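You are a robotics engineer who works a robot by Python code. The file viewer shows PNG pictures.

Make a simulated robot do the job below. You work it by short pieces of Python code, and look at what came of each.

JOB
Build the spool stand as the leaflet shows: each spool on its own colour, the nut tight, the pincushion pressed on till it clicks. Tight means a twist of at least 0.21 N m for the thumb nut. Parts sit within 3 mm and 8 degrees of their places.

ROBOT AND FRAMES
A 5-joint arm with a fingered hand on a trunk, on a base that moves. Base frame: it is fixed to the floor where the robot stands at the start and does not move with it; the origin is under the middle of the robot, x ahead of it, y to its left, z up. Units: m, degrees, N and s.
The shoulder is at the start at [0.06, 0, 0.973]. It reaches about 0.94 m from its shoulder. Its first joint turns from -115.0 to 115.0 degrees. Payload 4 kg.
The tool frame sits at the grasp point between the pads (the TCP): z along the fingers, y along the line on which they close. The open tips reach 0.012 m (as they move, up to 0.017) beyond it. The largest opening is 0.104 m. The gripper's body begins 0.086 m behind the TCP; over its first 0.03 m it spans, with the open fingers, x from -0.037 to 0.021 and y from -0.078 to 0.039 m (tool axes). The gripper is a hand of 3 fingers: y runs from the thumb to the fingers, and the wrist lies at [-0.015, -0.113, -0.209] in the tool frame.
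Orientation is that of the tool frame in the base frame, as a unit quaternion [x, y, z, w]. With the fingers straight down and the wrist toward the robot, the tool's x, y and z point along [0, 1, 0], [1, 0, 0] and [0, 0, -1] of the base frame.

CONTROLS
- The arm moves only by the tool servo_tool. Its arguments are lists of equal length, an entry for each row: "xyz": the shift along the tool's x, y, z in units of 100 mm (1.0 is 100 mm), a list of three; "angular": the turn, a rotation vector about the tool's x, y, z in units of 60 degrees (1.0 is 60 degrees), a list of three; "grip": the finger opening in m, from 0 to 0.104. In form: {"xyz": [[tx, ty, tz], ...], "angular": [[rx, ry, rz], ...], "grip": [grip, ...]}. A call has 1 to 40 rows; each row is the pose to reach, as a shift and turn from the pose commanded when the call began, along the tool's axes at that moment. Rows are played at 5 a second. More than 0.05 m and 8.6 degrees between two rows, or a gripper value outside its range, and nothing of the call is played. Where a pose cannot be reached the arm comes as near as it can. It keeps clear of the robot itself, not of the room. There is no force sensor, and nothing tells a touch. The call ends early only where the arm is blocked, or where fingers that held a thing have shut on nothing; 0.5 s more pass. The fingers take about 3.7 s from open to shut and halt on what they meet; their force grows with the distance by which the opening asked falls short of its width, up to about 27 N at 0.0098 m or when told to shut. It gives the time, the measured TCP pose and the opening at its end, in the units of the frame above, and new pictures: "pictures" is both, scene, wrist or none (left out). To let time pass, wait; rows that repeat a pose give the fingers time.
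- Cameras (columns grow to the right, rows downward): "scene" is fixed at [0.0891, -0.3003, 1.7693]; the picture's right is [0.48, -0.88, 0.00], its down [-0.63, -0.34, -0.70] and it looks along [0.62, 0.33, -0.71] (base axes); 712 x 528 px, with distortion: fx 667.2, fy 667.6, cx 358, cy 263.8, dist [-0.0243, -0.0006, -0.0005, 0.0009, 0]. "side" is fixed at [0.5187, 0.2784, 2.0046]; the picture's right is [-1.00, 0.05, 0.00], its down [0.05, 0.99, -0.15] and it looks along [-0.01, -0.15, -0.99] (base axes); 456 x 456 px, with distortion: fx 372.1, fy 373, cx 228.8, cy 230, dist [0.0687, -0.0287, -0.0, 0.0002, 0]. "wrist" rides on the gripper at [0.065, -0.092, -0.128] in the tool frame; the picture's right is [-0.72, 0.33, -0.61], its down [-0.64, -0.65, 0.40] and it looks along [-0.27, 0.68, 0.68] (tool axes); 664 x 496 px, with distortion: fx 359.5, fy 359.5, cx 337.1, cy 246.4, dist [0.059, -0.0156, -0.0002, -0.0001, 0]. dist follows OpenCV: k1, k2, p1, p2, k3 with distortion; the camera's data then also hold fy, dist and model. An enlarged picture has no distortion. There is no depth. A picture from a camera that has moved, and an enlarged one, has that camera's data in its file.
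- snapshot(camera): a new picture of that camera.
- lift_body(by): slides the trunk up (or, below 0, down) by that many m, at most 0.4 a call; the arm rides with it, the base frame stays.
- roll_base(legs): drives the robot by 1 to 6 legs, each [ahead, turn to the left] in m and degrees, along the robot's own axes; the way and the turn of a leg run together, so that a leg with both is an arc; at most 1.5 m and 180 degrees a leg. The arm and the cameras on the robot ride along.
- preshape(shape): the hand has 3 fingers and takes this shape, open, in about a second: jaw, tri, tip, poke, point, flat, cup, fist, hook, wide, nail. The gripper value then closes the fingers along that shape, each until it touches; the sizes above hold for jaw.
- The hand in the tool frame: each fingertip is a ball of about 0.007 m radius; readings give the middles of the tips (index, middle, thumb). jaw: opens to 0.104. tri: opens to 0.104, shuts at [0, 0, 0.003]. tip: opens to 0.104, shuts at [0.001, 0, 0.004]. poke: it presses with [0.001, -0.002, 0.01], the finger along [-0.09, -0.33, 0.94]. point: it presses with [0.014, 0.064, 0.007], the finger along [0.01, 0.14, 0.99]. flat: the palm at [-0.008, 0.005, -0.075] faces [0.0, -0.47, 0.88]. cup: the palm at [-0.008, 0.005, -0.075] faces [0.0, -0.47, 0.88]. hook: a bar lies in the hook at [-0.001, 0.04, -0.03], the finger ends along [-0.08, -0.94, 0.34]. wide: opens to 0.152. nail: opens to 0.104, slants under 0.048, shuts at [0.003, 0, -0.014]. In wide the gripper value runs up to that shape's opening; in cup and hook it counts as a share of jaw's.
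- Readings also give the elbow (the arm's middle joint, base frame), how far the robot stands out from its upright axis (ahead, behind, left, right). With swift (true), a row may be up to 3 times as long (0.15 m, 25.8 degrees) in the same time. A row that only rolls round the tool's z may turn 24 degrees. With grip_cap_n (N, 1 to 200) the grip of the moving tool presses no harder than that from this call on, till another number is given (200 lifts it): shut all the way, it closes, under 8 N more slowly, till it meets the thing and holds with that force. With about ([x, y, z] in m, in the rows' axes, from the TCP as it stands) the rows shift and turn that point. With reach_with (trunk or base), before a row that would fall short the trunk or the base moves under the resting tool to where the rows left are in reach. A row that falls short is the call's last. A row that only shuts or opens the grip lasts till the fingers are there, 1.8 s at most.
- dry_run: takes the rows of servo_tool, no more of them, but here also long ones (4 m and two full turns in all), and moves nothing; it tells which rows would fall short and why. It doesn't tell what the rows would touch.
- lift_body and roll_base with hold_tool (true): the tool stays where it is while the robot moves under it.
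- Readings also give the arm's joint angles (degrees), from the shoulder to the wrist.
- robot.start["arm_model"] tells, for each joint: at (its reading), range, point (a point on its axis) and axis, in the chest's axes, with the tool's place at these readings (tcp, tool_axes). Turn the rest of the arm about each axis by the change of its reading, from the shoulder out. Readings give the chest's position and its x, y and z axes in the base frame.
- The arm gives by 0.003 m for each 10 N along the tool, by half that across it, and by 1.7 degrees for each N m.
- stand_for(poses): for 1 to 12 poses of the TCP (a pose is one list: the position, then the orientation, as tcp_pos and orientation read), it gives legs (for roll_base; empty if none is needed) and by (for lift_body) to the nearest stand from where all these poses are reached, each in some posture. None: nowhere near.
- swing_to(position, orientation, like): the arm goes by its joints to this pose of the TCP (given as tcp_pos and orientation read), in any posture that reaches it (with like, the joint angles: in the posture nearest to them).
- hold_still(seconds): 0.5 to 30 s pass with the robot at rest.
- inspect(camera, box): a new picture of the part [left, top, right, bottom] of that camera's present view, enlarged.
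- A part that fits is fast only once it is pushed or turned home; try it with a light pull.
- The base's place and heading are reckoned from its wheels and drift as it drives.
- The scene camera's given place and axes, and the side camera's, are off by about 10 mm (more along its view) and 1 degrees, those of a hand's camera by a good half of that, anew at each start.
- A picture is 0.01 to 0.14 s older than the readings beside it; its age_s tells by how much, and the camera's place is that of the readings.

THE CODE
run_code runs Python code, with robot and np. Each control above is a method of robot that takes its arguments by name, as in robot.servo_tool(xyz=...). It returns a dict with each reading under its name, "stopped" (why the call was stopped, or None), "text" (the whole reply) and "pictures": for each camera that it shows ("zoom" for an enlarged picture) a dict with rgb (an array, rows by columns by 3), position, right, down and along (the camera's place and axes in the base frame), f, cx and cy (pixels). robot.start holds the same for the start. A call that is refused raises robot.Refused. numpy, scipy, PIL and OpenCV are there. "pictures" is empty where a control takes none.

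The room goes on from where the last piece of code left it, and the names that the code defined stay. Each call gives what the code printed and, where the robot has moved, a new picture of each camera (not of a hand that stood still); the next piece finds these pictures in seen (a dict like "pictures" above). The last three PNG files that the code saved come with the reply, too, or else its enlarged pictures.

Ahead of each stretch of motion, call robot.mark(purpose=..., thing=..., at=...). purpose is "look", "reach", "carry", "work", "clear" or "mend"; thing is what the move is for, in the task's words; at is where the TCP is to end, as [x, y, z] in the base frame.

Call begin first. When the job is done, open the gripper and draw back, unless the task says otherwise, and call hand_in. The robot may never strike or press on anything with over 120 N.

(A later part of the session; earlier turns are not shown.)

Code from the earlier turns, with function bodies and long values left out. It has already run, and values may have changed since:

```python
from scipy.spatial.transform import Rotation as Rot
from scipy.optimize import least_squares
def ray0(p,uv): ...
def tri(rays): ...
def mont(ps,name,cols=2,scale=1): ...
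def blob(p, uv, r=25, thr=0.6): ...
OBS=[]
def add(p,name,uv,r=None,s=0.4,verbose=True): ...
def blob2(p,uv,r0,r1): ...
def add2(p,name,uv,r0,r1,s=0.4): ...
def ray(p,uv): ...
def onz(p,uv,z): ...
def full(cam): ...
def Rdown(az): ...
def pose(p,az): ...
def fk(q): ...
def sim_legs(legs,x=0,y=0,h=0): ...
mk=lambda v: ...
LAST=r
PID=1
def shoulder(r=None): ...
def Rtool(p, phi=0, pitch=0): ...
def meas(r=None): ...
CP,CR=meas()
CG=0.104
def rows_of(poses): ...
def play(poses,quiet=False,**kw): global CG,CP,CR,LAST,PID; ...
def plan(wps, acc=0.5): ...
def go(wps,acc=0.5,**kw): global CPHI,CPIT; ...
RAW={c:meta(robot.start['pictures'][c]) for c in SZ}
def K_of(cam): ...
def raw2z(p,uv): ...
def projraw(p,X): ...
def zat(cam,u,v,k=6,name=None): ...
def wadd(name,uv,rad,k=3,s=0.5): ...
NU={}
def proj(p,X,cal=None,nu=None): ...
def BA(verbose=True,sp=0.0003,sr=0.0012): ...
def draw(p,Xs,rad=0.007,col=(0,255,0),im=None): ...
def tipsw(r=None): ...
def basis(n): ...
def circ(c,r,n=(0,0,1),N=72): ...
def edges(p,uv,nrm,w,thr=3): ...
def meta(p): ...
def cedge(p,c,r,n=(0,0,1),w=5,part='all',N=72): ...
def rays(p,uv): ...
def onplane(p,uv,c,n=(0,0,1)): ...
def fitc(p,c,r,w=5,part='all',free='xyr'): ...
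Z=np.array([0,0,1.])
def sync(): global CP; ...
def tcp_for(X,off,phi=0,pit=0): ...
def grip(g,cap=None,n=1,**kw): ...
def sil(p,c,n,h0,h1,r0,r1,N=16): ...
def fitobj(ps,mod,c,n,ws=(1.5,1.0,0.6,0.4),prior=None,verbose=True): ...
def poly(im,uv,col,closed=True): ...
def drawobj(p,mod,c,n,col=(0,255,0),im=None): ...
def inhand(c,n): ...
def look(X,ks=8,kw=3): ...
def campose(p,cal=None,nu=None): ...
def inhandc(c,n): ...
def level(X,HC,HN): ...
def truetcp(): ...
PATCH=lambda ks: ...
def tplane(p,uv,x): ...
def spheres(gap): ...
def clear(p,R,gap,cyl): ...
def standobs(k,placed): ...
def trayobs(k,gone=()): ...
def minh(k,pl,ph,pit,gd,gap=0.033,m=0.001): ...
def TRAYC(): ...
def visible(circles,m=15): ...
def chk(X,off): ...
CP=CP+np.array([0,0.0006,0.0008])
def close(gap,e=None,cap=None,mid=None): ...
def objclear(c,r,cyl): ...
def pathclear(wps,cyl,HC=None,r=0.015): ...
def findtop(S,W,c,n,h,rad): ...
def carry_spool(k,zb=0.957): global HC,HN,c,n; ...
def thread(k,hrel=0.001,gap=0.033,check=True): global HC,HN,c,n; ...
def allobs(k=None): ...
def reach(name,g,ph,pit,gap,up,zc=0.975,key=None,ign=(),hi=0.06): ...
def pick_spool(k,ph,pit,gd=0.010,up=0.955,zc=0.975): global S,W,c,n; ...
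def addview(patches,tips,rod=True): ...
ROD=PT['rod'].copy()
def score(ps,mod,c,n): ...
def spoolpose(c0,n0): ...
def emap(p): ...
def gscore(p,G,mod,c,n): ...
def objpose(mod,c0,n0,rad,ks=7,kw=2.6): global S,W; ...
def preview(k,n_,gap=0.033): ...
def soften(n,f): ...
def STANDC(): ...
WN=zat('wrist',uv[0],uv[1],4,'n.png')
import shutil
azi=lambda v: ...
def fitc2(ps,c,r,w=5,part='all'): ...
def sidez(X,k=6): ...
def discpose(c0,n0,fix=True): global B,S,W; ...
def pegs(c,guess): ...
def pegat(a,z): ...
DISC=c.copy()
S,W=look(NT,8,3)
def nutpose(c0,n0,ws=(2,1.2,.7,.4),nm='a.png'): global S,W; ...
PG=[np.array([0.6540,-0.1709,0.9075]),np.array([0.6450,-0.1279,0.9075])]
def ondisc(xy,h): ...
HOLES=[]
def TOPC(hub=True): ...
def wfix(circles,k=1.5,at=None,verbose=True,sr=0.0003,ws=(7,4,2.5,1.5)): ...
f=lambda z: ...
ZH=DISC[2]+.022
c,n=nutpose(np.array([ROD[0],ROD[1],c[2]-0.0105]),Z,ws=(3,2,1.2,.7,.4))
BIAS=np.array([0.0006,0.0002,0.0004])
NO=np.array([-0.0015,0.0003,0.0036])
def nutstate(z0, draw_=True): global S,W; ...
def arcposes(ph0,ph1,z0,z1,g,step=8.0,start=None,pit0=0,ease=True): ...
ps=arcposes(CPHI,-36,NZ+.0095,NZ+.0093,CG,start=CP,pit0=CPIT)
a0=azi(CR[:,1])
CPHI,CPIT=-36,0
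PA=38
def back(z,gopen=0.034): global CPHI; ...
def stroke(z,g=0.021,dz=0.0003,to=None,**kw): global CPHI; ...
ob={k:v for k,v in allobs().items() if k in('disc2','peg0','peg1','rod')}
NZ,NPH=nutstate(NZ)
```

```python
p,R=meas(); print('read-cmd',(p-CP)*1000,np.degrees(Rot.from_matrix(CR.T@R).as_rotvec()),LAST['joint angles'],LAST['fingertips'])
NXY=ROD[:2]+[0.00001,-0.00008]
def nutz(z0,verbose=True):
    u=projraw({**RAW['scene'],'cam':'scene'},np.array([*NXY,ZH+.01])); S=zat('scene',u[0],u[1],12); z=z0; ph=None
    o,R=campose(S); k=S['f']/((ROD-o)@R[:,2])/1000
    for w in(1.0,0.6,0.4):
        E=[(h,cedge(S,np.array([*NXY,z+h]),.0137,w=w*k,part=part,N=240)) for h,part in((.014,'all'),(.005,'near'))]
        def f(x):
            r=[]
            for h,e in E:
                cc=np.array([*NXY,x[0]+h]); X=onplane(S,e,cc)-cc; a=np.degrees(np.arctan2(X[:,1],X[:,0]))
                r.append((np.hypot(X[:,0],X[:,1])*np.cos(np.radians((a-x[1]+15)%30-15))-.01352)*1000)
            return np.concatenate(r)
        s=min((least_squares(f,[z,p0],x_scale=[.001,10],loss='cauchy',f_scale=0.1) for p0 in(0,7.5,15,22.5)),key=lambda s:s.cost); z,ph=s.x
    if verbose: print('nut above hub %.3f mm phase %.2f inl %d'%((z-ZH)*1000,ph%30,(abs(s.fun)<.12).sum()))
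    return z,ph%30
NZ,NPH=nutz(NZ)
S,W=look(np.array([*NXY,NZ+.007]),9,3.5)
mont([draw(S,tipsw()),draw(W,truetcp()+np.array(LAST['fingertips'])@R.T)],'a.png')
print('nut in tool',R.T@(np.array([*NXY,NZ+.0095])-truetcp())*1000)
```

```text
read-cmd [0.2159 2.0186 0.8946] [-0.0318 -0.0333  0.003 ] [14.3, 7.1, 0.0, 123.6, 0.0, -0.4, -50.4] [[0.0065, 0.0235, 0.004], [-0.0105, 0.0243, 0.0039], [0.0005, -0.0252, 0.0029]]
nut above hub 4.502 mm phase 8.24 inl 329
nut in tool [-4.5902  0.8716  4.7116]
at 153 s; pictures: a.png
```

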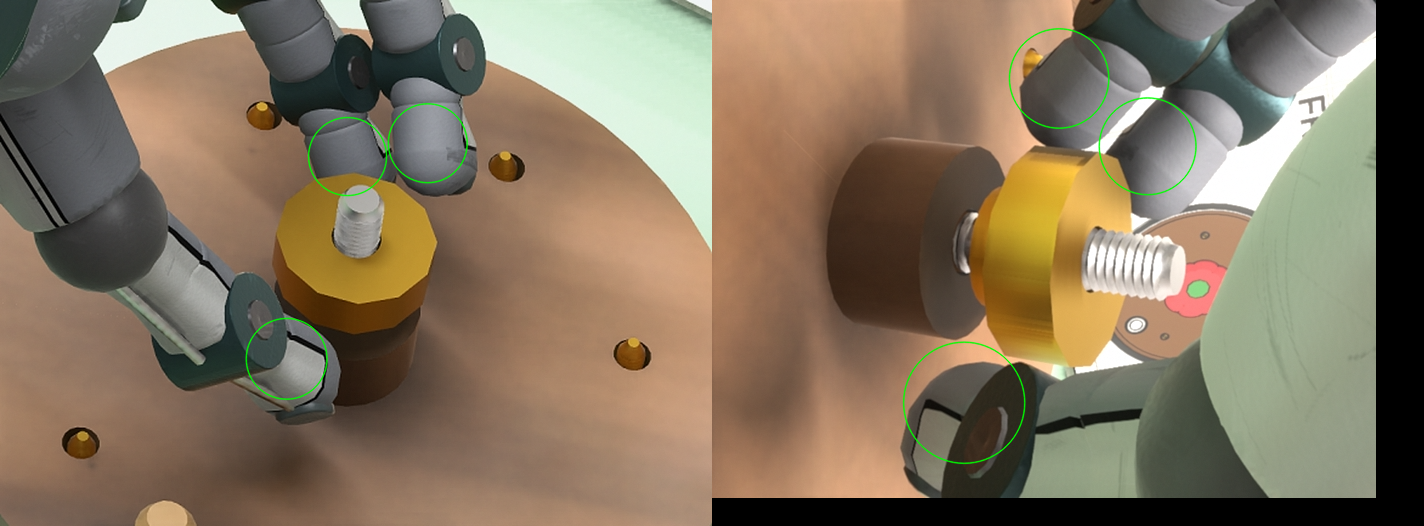

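```python
ms=np.array([o[0]['tcp'][1].T@(o[0]['position']-o[0]['tcp'][0]) for o in OBS if o[0]['cam']=='wrist' and 'tcp' in o[0]]+[WN['tcp'][1].T@(WN['position']-WN['tcp'][0])]); print(np.unique(ms.round(4),axis=0))
MNT=np.median(ms,0)
def truetcp():
    p=zat('wrist',320,325,3); campose(p); return p['position']-meas()[1]@MNT+p['_R']@NU.get(PID,np.zeros(6))[:3]
wfix(TOPC(False)); print('true-cmd',(truetcp()-CP)*1000,'nut in tool',R.T@(np.array([*NXY,NZ+.0095])-truetcp())*1000)
S,W=look(np.array([*NXY,NZ+.007]),9,3.5); tt=truetcp()+np.array(LAST['fingertips'])@R.T
mont([draw(S,tt),draw(W,tt)],'a.png')
```

```text
[[ 0.065  -0.0916 -0.1285]
 [ 0.0651 -0.0934 -0.1297]
 [ 0.0651 -0.0929 -0.1297]
 [ 0.0657 -0.0907 -0.1281]
 [ 0.0662 -0.0923 -0.1281]]
wfix [-1.74 -0.8  -0.35] [ 0.01 -0.03 -0.09] inl 178 355
true-cmd [-1.631   1.8249  1.0852] nut in tool [-2.5509  2.4143  5.3146]
at 153 s; pictures: a.png
```

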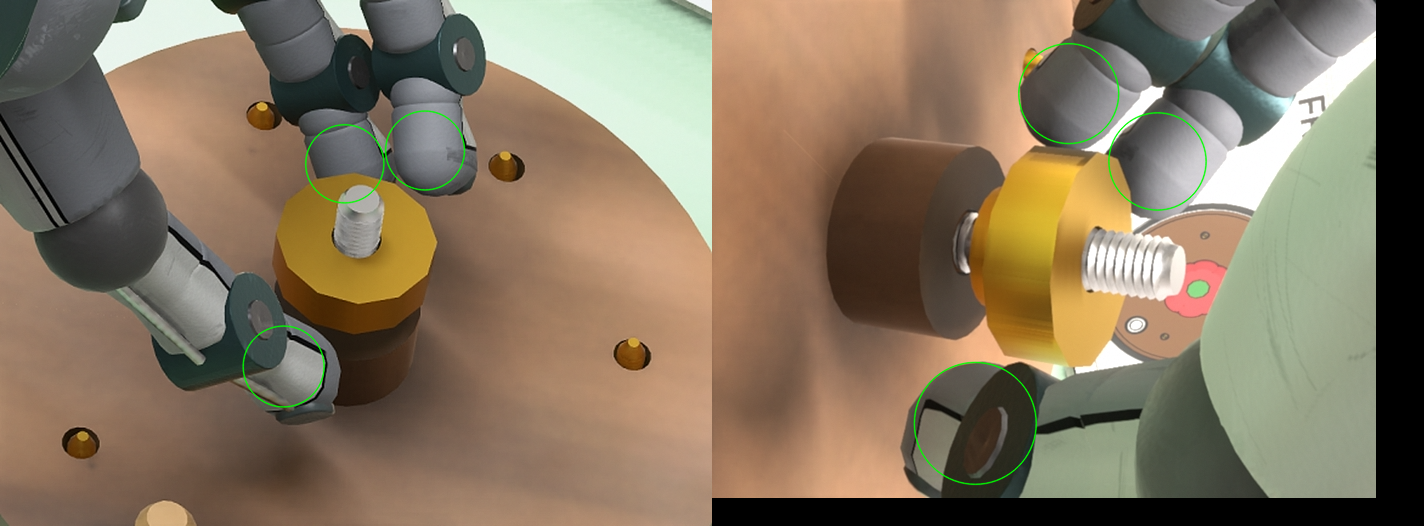

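```python
MNT=np.array([0.0654,-0.092,-0.1285]); PA=41; BIAS=np.array([0.0002,0.0003,0.0008]); HIST=[(NZ-ZH,NPH)]
def cycle(z,g=0.021,gopen=0.033):
    global CPHI
    a=arcposes(CPHI,-PA,z+.0095,z+.0092,g,start=CP,step=8.3); b=arcposes(-PA,PA,z+.0092,z+.0092,gopen,step=8.3)
    play([(CP,CR,g)]+a+[(a[-1][0],a[-1][1],gopen)]+b,quiet=True); CPHI=PA
for i in range(5):
    cycle(NZ); z,NPH=nutz(NZ-0.0003); dz=NZ-z; NZ=z; HIST.append((NZ-ZH,NPH))
    if not 0.0002<dz<0.00045: print('unexpected',dz); break
print(LAST['clock'])
S,W=look(np.array([*NXY,NZ+.007]),9,3.5); mont([S,W],'a.png')
```

```text
nut above hub 4.311 mm phase 11.85 inl 323
unexpected 0.00019021404887586968
160.9
at 161 s; pictures: scene, wrist, side, a.png
```

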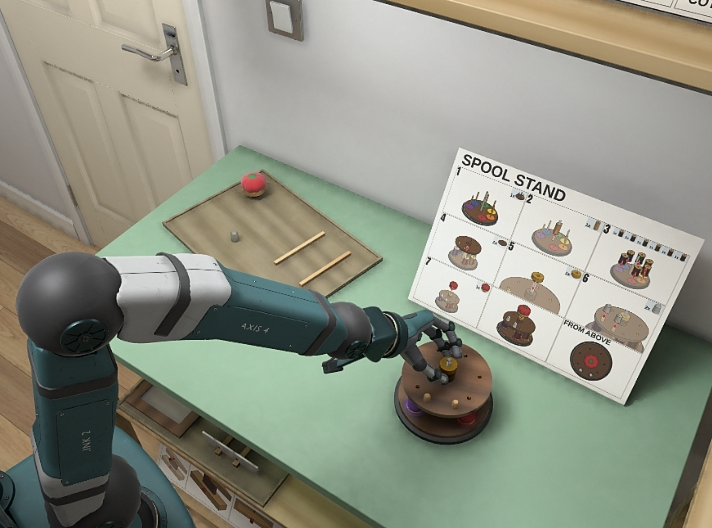

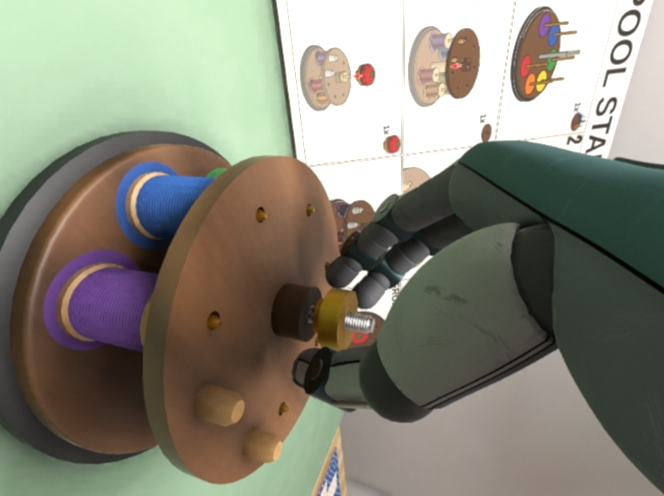

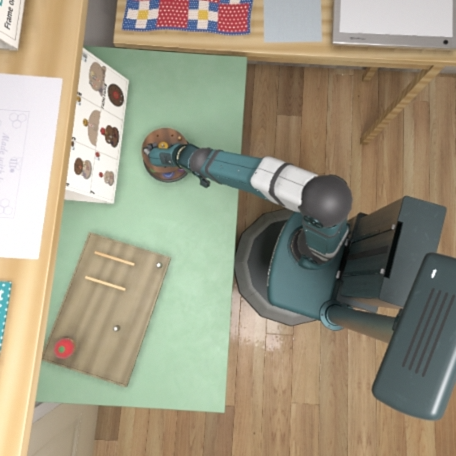

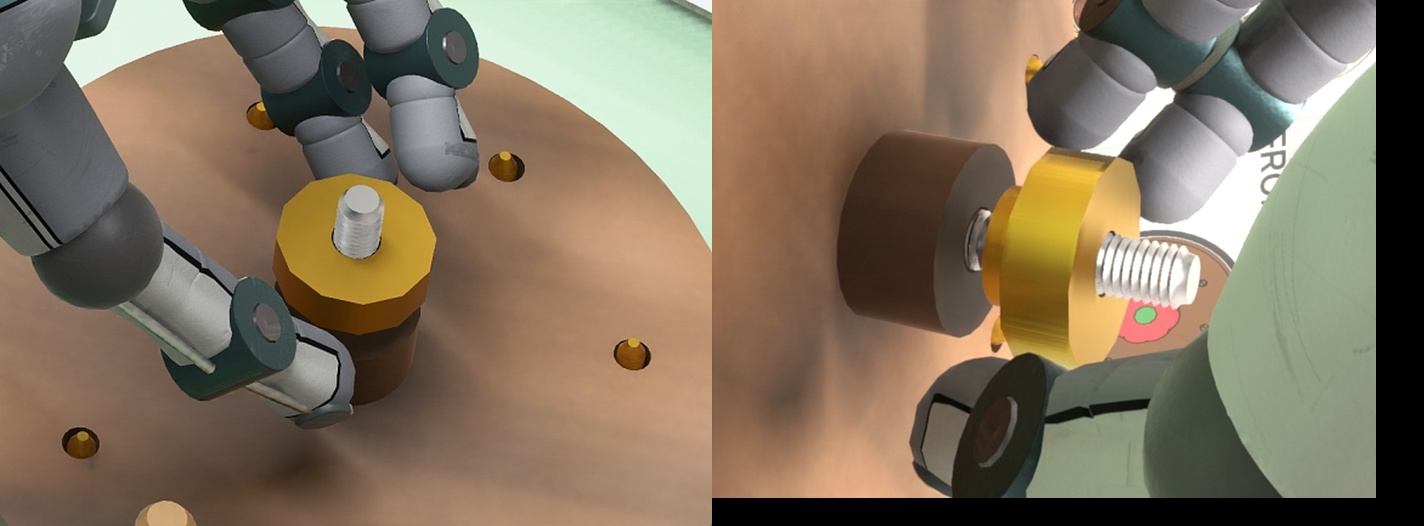

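```python
def cycle(z,g=0.021,gopen=0.034):
    global CPHI
    play([(CP,CR,g)]+arcposes(CPHI,-PA,z+.0095,z+.0092,g,start=CP,step=8.3),quiet=True); CPHI=-PA
    play([(CP,CR,gopen)]+arcposes(-PA,PA,z+.0092,z+.0092,gopen,step=8.3),quiet=True); CPHI=PA
def run(nmax,stop=0.0006):
    global NZ,NPH
    for i in range(nmax):
        if NZ-ZH<stop: break
        cycle(NZ); z,NPH=nutz(NZ-0.0003); dz=NZ-z; NZ=z; HIST.append((NZ-ZH,NPH))
        if not 0.00022<dz<0.00045: print('unexpected',dz); break
    print(LAST['clock'])
    S,W=look(np.array([*NXY,NZ+.007]),9,3.5); mont([S,W],'a.png')
run(4)
```

```text
nut above hub 4.113 mm phase 15.70 inl 296
unexpected 0.00019885342089087654
169.6
at 170 s; pictures: scene, wrist, side, a.png
```

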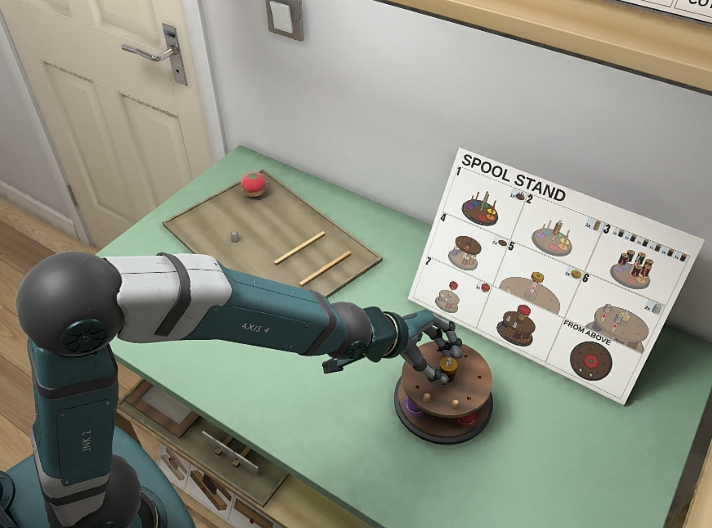

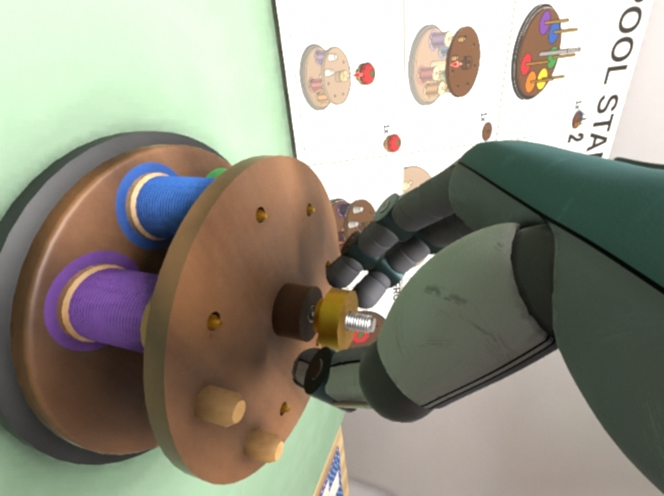

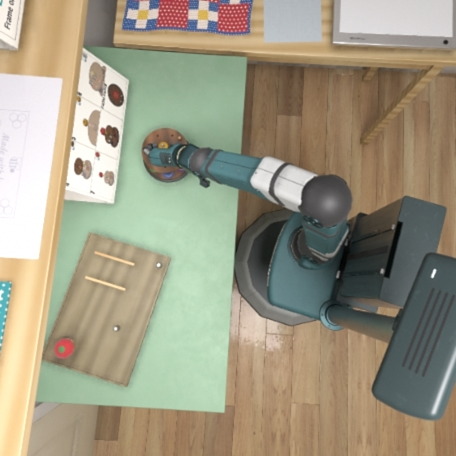

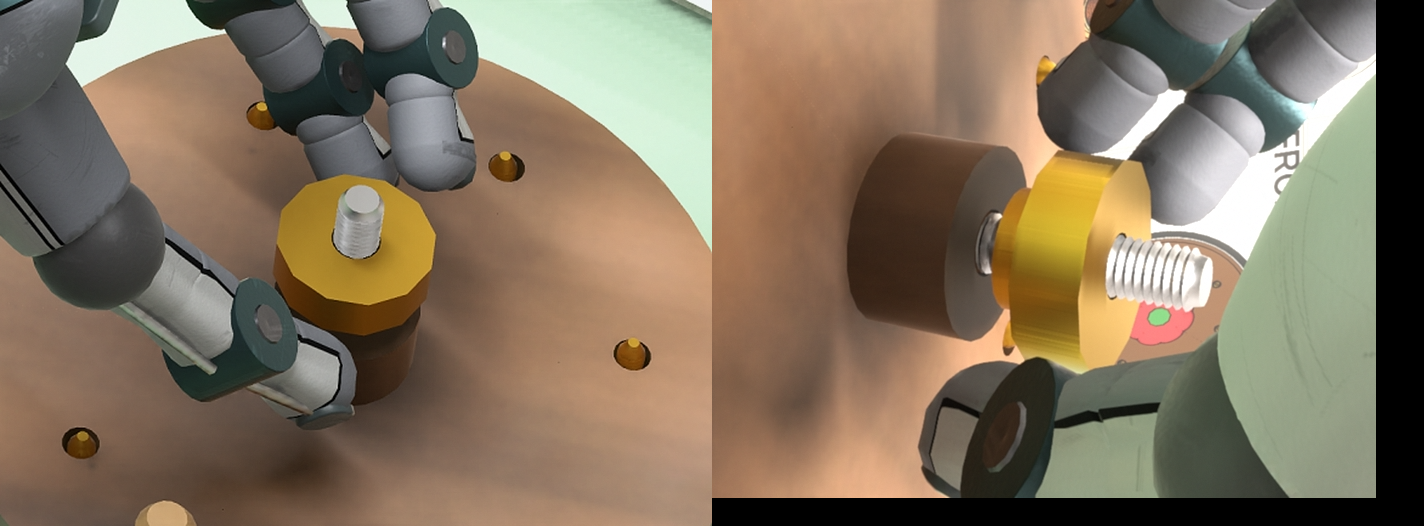

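```python
g=0.021
a0=azi(CR[:,1]); first=True
for to in(22,0,-22,-41):
    play(([(CP,CR,g)] if first else [])+arcposes(CPHI,to,NZ+.0094,NZ+.0094,g,start=CP,step=8.3,ease=False),quiet=True); CPHI=to; first=False
    print('hand',round(azi(CR[:,1])-a0,1),'expected phase',round((NPH+azi(CR[:,1])-a0)%30,1),LAST['finger_gap'],LAST['fingertips']); nutstate(NZ); 
    if to>=0: nutz(NZ)
    print('  nut in tool',(meas()[1].T@(np.array([*NXY,NZ+.0095])-truetcp())*1000).round(1))
```

```text
hand -20.9 expected phase 24.8 0.0241 [[0.0059, 0.0191, 0.0038], [-0.0112, 0.0192, 0.0042], [-0.0002, -0.0182, 0.0014]]
nut above hub 4.16 mm, phase 1.4, xy [ 0.04 -0.12] inl 333 true-cmd [-0.22  1.71  0.11] nu rot [ 0.01 -0.03 -0.03]
nut above hub 4.074 mm phase 1.43 inl 248
  nut in tool [-3.   1.1  3.3]
hand -44.9 expected phase 0.8 0.0215 [[0.0071, 0.0178, 0.0037], [-0.0111, 0.0179, 0.003], [0.0002, -0.0169, 0.0023]]
nut above hub 4.11 mm, phase 10.2, xy [-0.04 -0.12] inl 379 true-cmd [0.44 1.03 0.1 ] nu rot [ 0.   -0.02 -0.05]
nut above hub 3.954 mm phase 10.21 inl 254
  nut in tool [-2.3  0.6  2.8]
hand -68.6 expected phase 7.1 0.0221 [[0.0062, 0.0174, 0.0042], [-0.0107, 0.0189, 0.0037], [-0.0002, -0.0189, 0.0025]]
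nut above hub 4.17 mm, phase 29.1, xy [-0.17 -0.14] inl 191 true-cmd [-1.16 -0.39  0.88] nu rot [ 0.01 -0.   -0.01]
  nut in tool [-0.1  0.4  4. ]
hand -88.5 expected phase 17.2 0.0223 [[0.0062, 0.0174, 0.0042], [-0.0107, 0.0189, 0.0037], [-0.0012, -0.0189, 0.003]]
nut above hub 3.19 mm, phase 15.2, xy [-0.6  -0.04] inl 68 true-cmd [-1.26  0.03  0.98] nu rot [ 0.   -0.01 -0.01]
  nut in tool [-0.4  0.3  4.6]
at 176 s; pictures: scene, wrist, side, a.png
```

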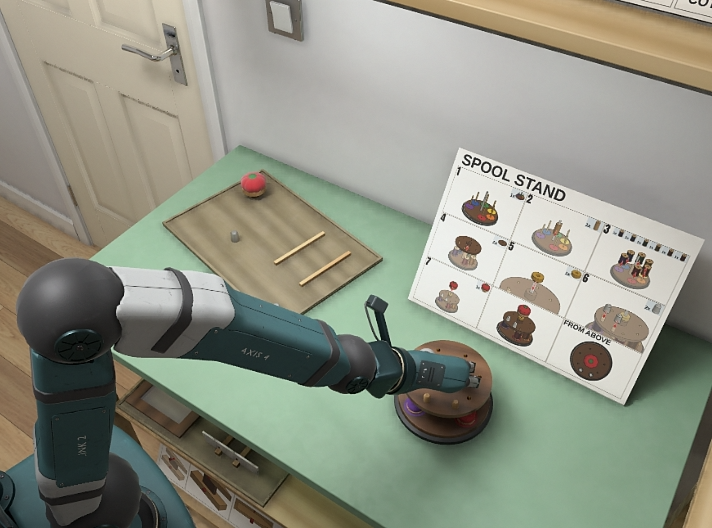

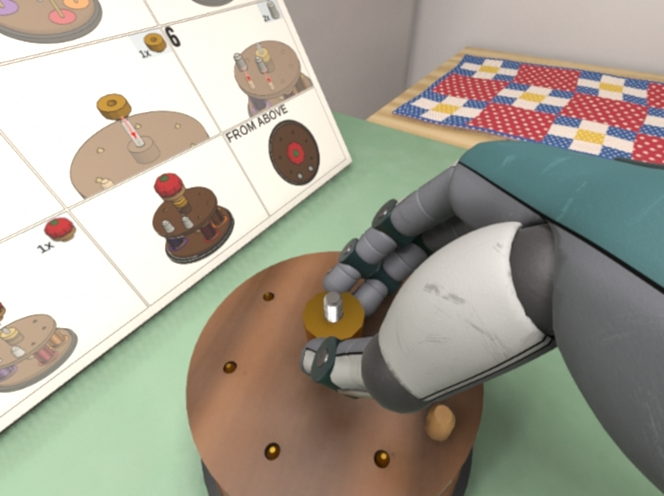

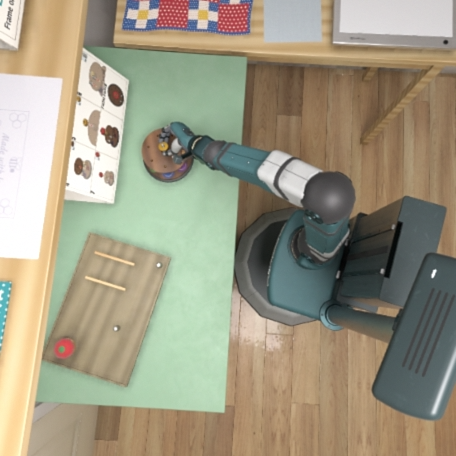

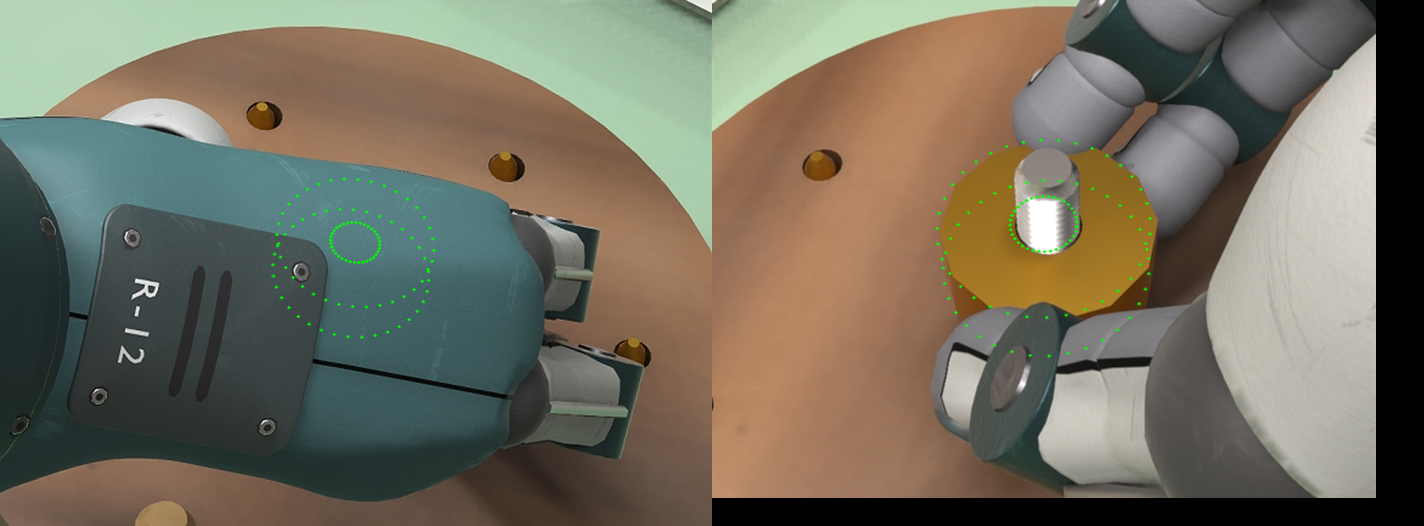

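```python
PA=38
play([(CP,CR,0.034)]+arcposes(CPHI,PA,NZ+.0092,NZ+.0092,0.034,step=8.3),quiet=True,grip_cap_n=20); CPHI=PA
NZ,NPH=nutz(NZ-0.0002); HIST.append((NZ-ZH,NPH))
def standmoved():
    S=zat('scene',444,392,4.5); out=[]
    for X,r in[(PG[0],.0035),(PG[1],.0035),(HOLES[4],.0033),(HOLES[5],.0033)]:
        v,ne,md=fitc(S,X,r,4,free='xy'); out.append(((v[:2]-X[:2])*1000).round(2))
    return np.array(out)
GG=0.018
def run(nmax,stop=0.0006,lo=0.00016):
    global NZ,NPH
    for i in range(nmax):
        if NZ-ZH<stop: break
        p0=NPH; cycle(NZ,GG); z,NPH=nutz(NZ-0.00025); dz=NZ-z; NZ=z; HIST.append((NZ-ZH,NPH)); d=dz/0.00125*360; a=p0-NPH; a+=30*round((d-a)/30); m=standmoved()
        print('   turned',round(a,1),'by height',round(d),'stand',abs(m).max())
        if not lo<dz<0.00045 or abs(m).max()>1.5: print('unexpected',dz,m); break
    print(LAST['clock'])
    S,W=look(np.array([*NXY,NZ+.007]),9,3.5); mont([S,W],'a.png')
run(2)
```

```text
nut above hub 3.876 mm phase 15.91 inl 292
nut above hub 3.610 mm phase 6.81 inl 288
   turned 69.1 by height 76 stand 0.09
nut above hub 3.375 mm phase 1.00 inl 279
   turned 65.8 by height 68 stand 0.1
196.9
at 197 s; pictures: scene, wrist, side, a.png
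```

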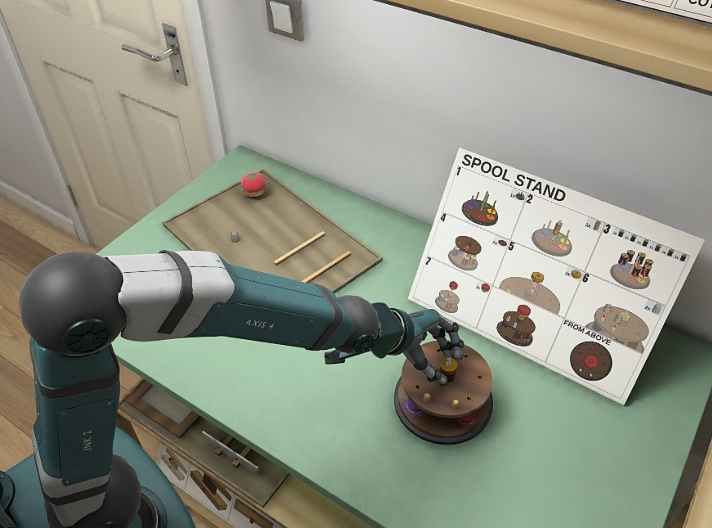

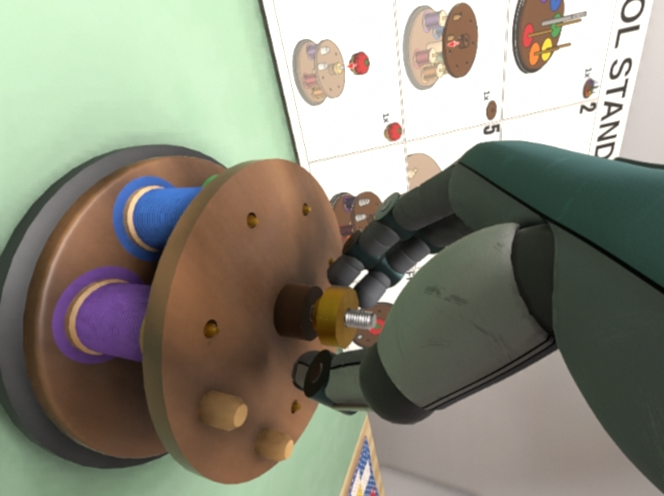

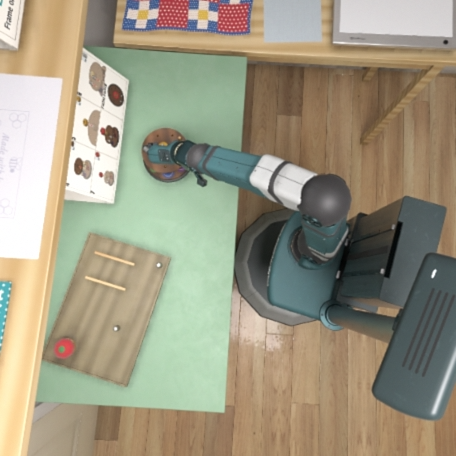

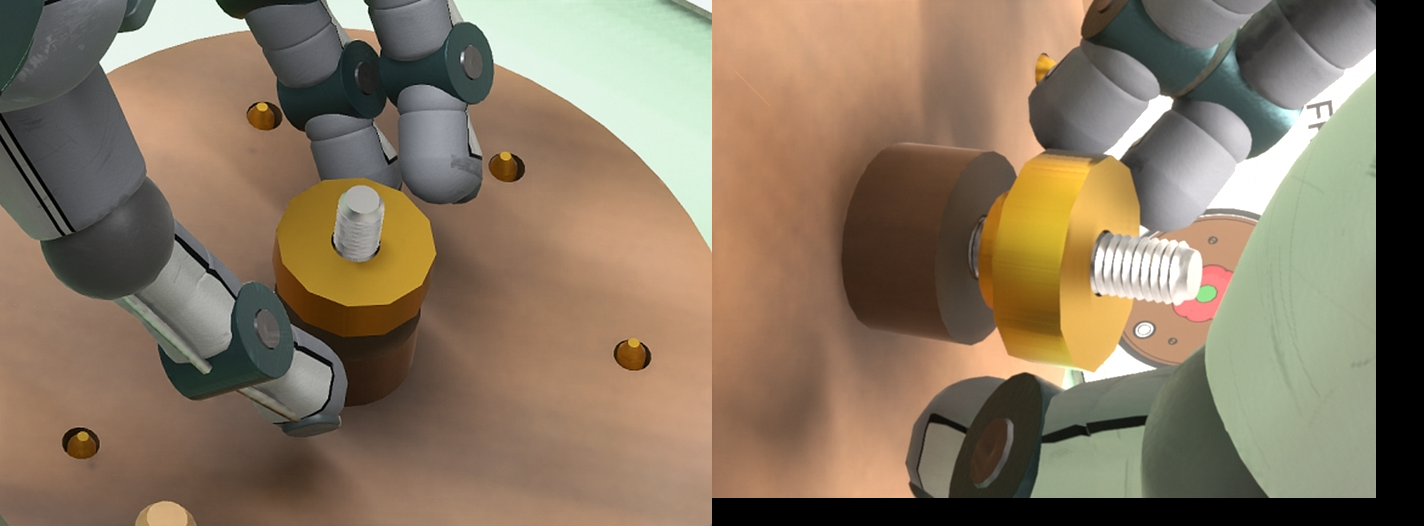

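```python
GG=0.0175
run(6,stop=0.0005)
```

```text
nut above hub 3.102 mm phase 21.54 inl 263
   turned 69.5 by height 79 stand 0.12
nut above hub 2.888 mm phase 17.42 inl 260
   turned 64.1 by height 62 stand 0.13
nut above hub 2.598 mm phase 5.47 inl 251
   turned 71.9 by height 84 stand 0.13
nut above hub 2.374 mm phase 1.19 inl 234
   turned 64.3 by height 64 stand 0.14
nut above hub 2.108 mm phase 22.01 inl 213
   turned 69.2 by height 77 stand 0.16
nut above hub 1.874 mm phase 14.14 inl 240
   turned 67.9 by height 67 stand 0.15
248.0
at 248 s; pictures: scene, wrist, side, a.png
```

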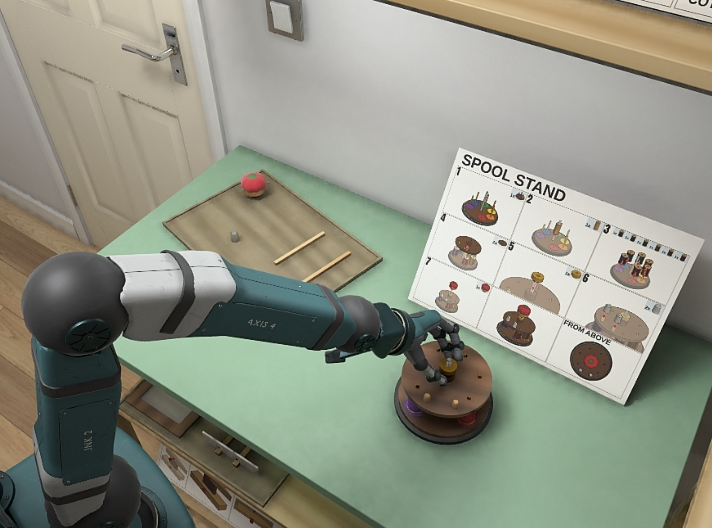

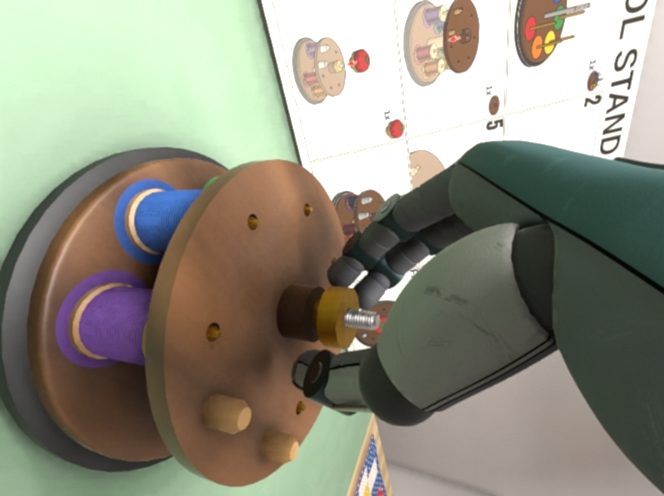

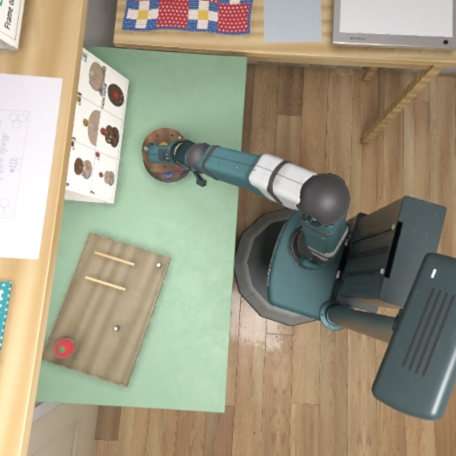

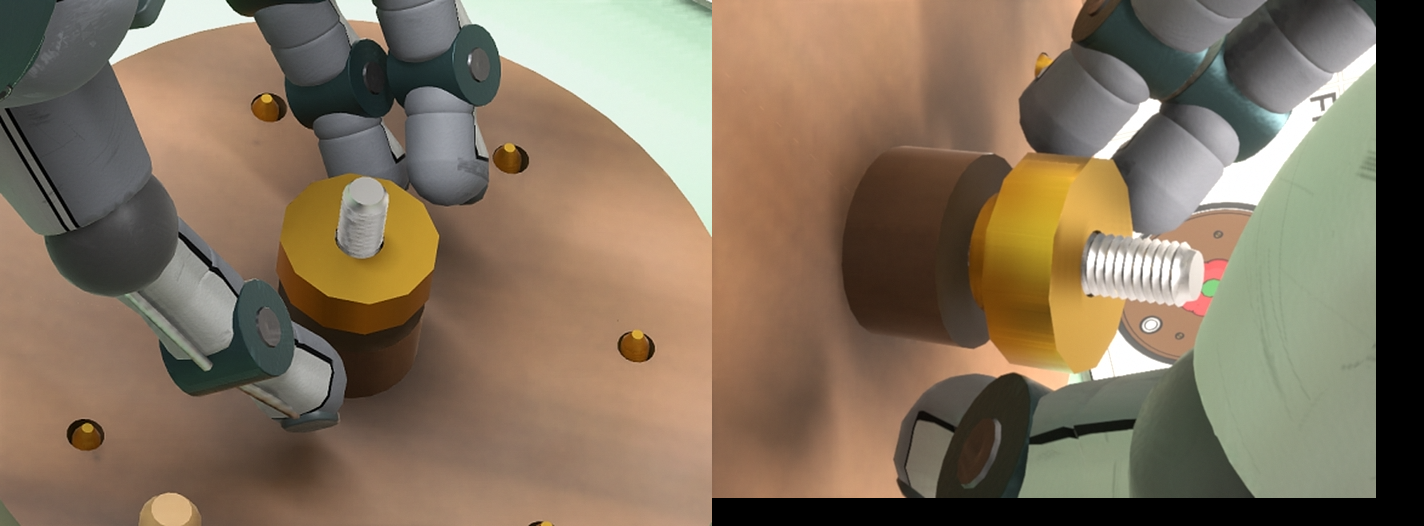

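```python
run(7,stop=0.00033)
Wz=zat('wrist',322,313,8,'b.png')
```

```text
nut above hub 1.627 mm phase 4.16 inl 207
   turned 70.0 by height 71 stand 0.16
nut above hub 1.376 mm phase 29.14 inl 208
   turned 65.0 by height 72 stand 0.16
nut above hub 1.142 mm phase 18.83 inl 197
   turned 70.3 by height 67 stand 0.18
nut above hub 0.912 mm phase 12.83 inl 183
   turned 66.0 by height 66 stand 0.18
nut above hub 0.651 mm phase 3.42 inl 184
   turned 69.4 by height 75 stand 0.21
nut above hub 0.432 mm phase 29.71 inl 181
   turned 63.7 by height 63 stand 0.2
nut above hub 0.152 mm phase 21.40 inl 152
   turned 68.3 by height 81 stand 0.29
307.4
at 307 s; pictures: scene, wrist, side, a.png, b.png
```

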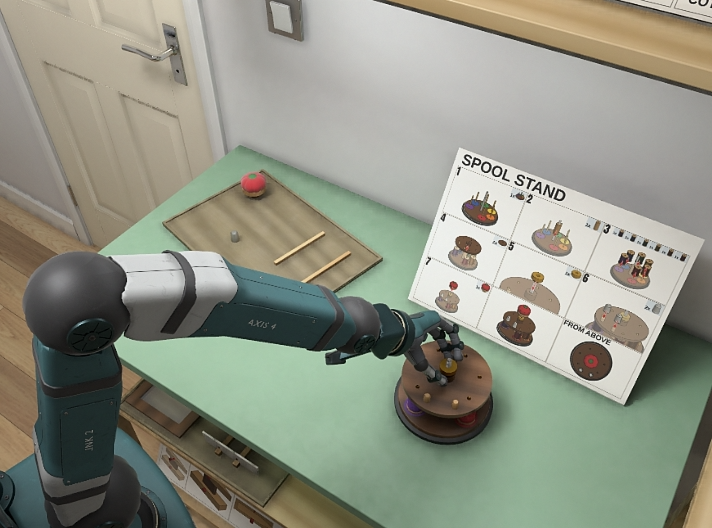

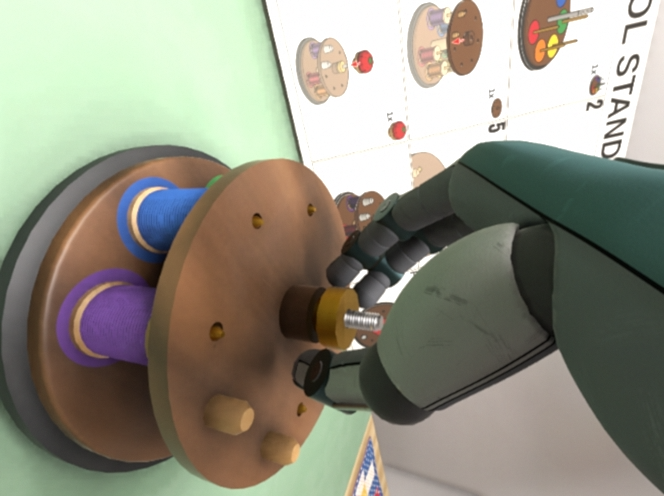

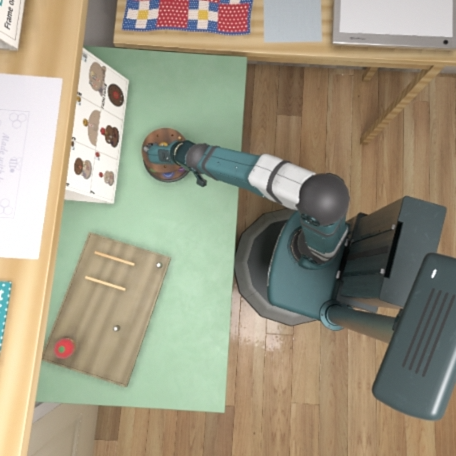

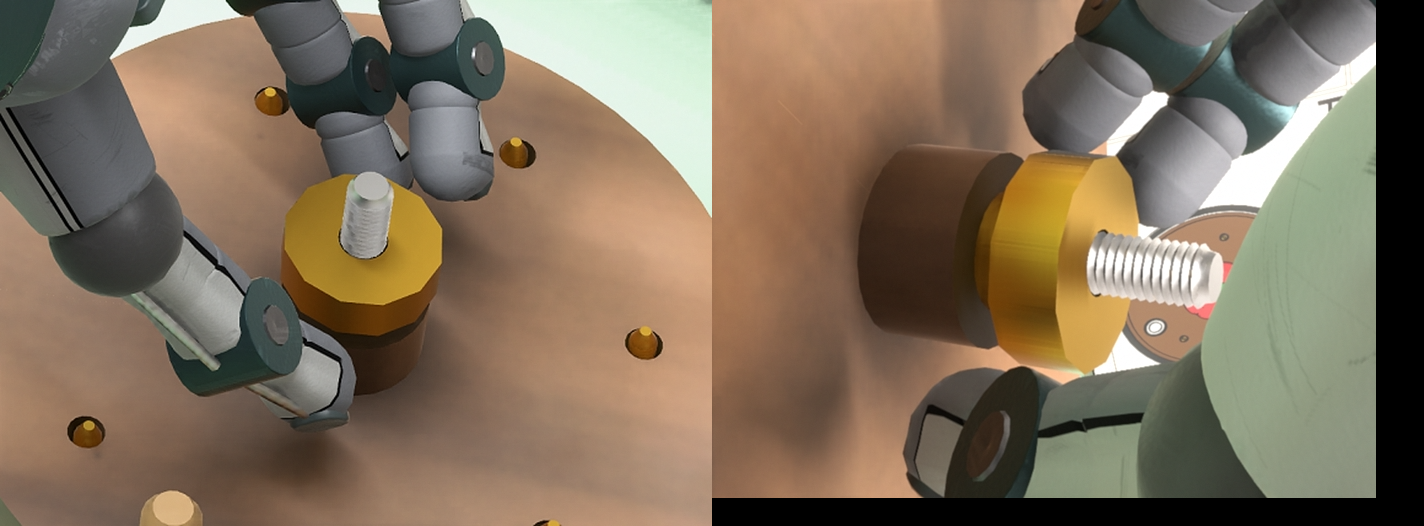

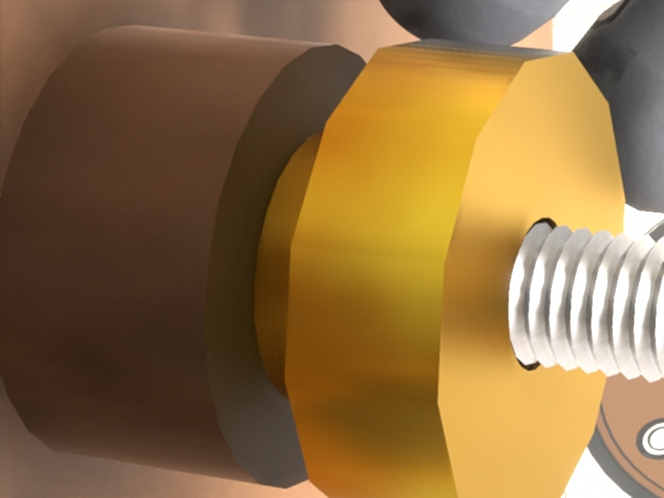

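```python
def nutph(z0,cams='SW',label=''):
    global S,W
    wfix(TOPC(False),verbose=False,sr=0.0006); S,W=look(np.array([*NXY,z0+.007]),12,4); out=[]
    for p in [dict(S=S,W=W)[k] for k in cams]:
        o,R=campose(p); k=p['f']/((ROD-o)@R[:,2])/1000; xy=NXY.copy()
        for w in(1.2,0.7,0.4):
            E=[(h,cedge(p,np.array([*xy,z0+h]),.0137,w=w*k,part=part,N=240)) for h,part in((.014,'all'),(.005,'near'))]
            def f(x):
                r=[]
                for h,e in E:
                    cc=np.array([x[0],x[1],z0+h]); X=onplane(p,e,cc)-cc; a=np.degrees(np.arctan2(X[:,1],X[:,0]))
                    r.append((np.hypot(X[:,0],X[:,1])*np.cos(np.radians((a-x[2]+15)%30-15))-.01352)*1000)
                return np.concatenate(r)
            s=min((least_squares(f,[*xy,p0],x_scale=[.001,.001,10],loss='cauchy',f_scale=0.1) for p0 in(0,7.5,15,22.5)),key=lambda s:s.cost); xy=s.x[:2]
        out.append((p['cam'],round(s.x[2]%30,1),((xy-NXY)*1000).round(2).tolist(),int((abs(s.fun)<.12).sum())))
    Rm=meas()[1]; yaw=np.degrees(Rot.from_matrix(Rm@CR.T).as_rotvec())
    print(label,out,'hand lag (world rotvec deg)',yaw.round(2),'gap',LAST['finger_gap'],'tips x',[t[0] for t in LAST['fingertips']],'stand',abs(standmoved()[:2]).max())
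    return max(out,key=lambda t:t[3])[1]
def staged(tos,g,**kw):
    global CPHI,NPH
    first=True; ims=[]
    for to in tos:
        a0=azi(CR[:,1]); zz=NZ+.0096
        play(([(CP,CR,g)] if first and g!=CG else [])+arcposes(CPHI,to,zz,zz,g,start=CP,step=6.5,ease=False),quiet=True,**kw); CPHI=to; first=False
        d=a0-azi(CR[:,1]); ph=nutph(NZ,'SW' if to>-12 else 'W','phi %g'%to); t=(NPH-ph-d+26)%30+d-26; NPH=ph; print('    hand %.1f nut %.1f'%(d,t)); ims+=[S,W]
        if t<0.35*d: break
    mont(ims[-4:],'a.png'); return t/d
NPH=nutph(NZ); print(standmoved())
r_=staged([19,0,-19,-38],GG)
```

```text
[('scene', np.float64(20.7), [0.07, -0.17], 293), ('wrist', np.float64(21.1), [0.79, -0.59], 98)] hand lag (world rotvec deg) [-0.07  0.35  0.13] gap 0.0337 tips x [0.0062, -0.0111, 0.0009] stand 0.22
[[-0.22 -0.04]
 [-0.09 -0.04]
 [-0.29 -0.19]
 [-0.26 -0.07]]
phi 19 [('scene', np.float64(8.5), [0.08, -0.19], 232), ('wrist', np.float64(8.3), [0.3, -0.34], 173)] hand lag (world rotvec deg) [0.03 0.17 0.08] gap 0.0193 tips x [0.007, -0.0107, 0.0004] stand 0.26
    hand 20.9 nut 12.2
phi 0 [('scene', np.float64(23.0), [0.02, -0.2], 237), ('wrist', np.float64(23.2), [0.13, -0.1], 173)] hand lag (world rotvec deg) [-0.05  0.1   0.13] gap 0.0196 tips x [0.006, -0.0113, 0.0] stand 0.27
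    hand 20.8 nut 15.5
phi -19 [('wrist', np.float64(8.1), [0.06, -0.03], 165)] hand lag (world rotvec deg) [-0.03  0.09 -0.01] gap 0.0181 tips x [0.006, -0.0099, -0.0003] stand 0.26
    hand 20.5 nut 14.9
phi -38 [('wrist', np.float64(19.7), [-0.91, 0.75], 175)] hand lag (world rotvec deg) [0.18 0.13 0.06] gap 0.0188 tips x [0.006, -0.0121, -0.0003] stand 0.26
    hand 20.0 nut 18.4
at 315 s; pictures: scene, wrist, side, a.png
```

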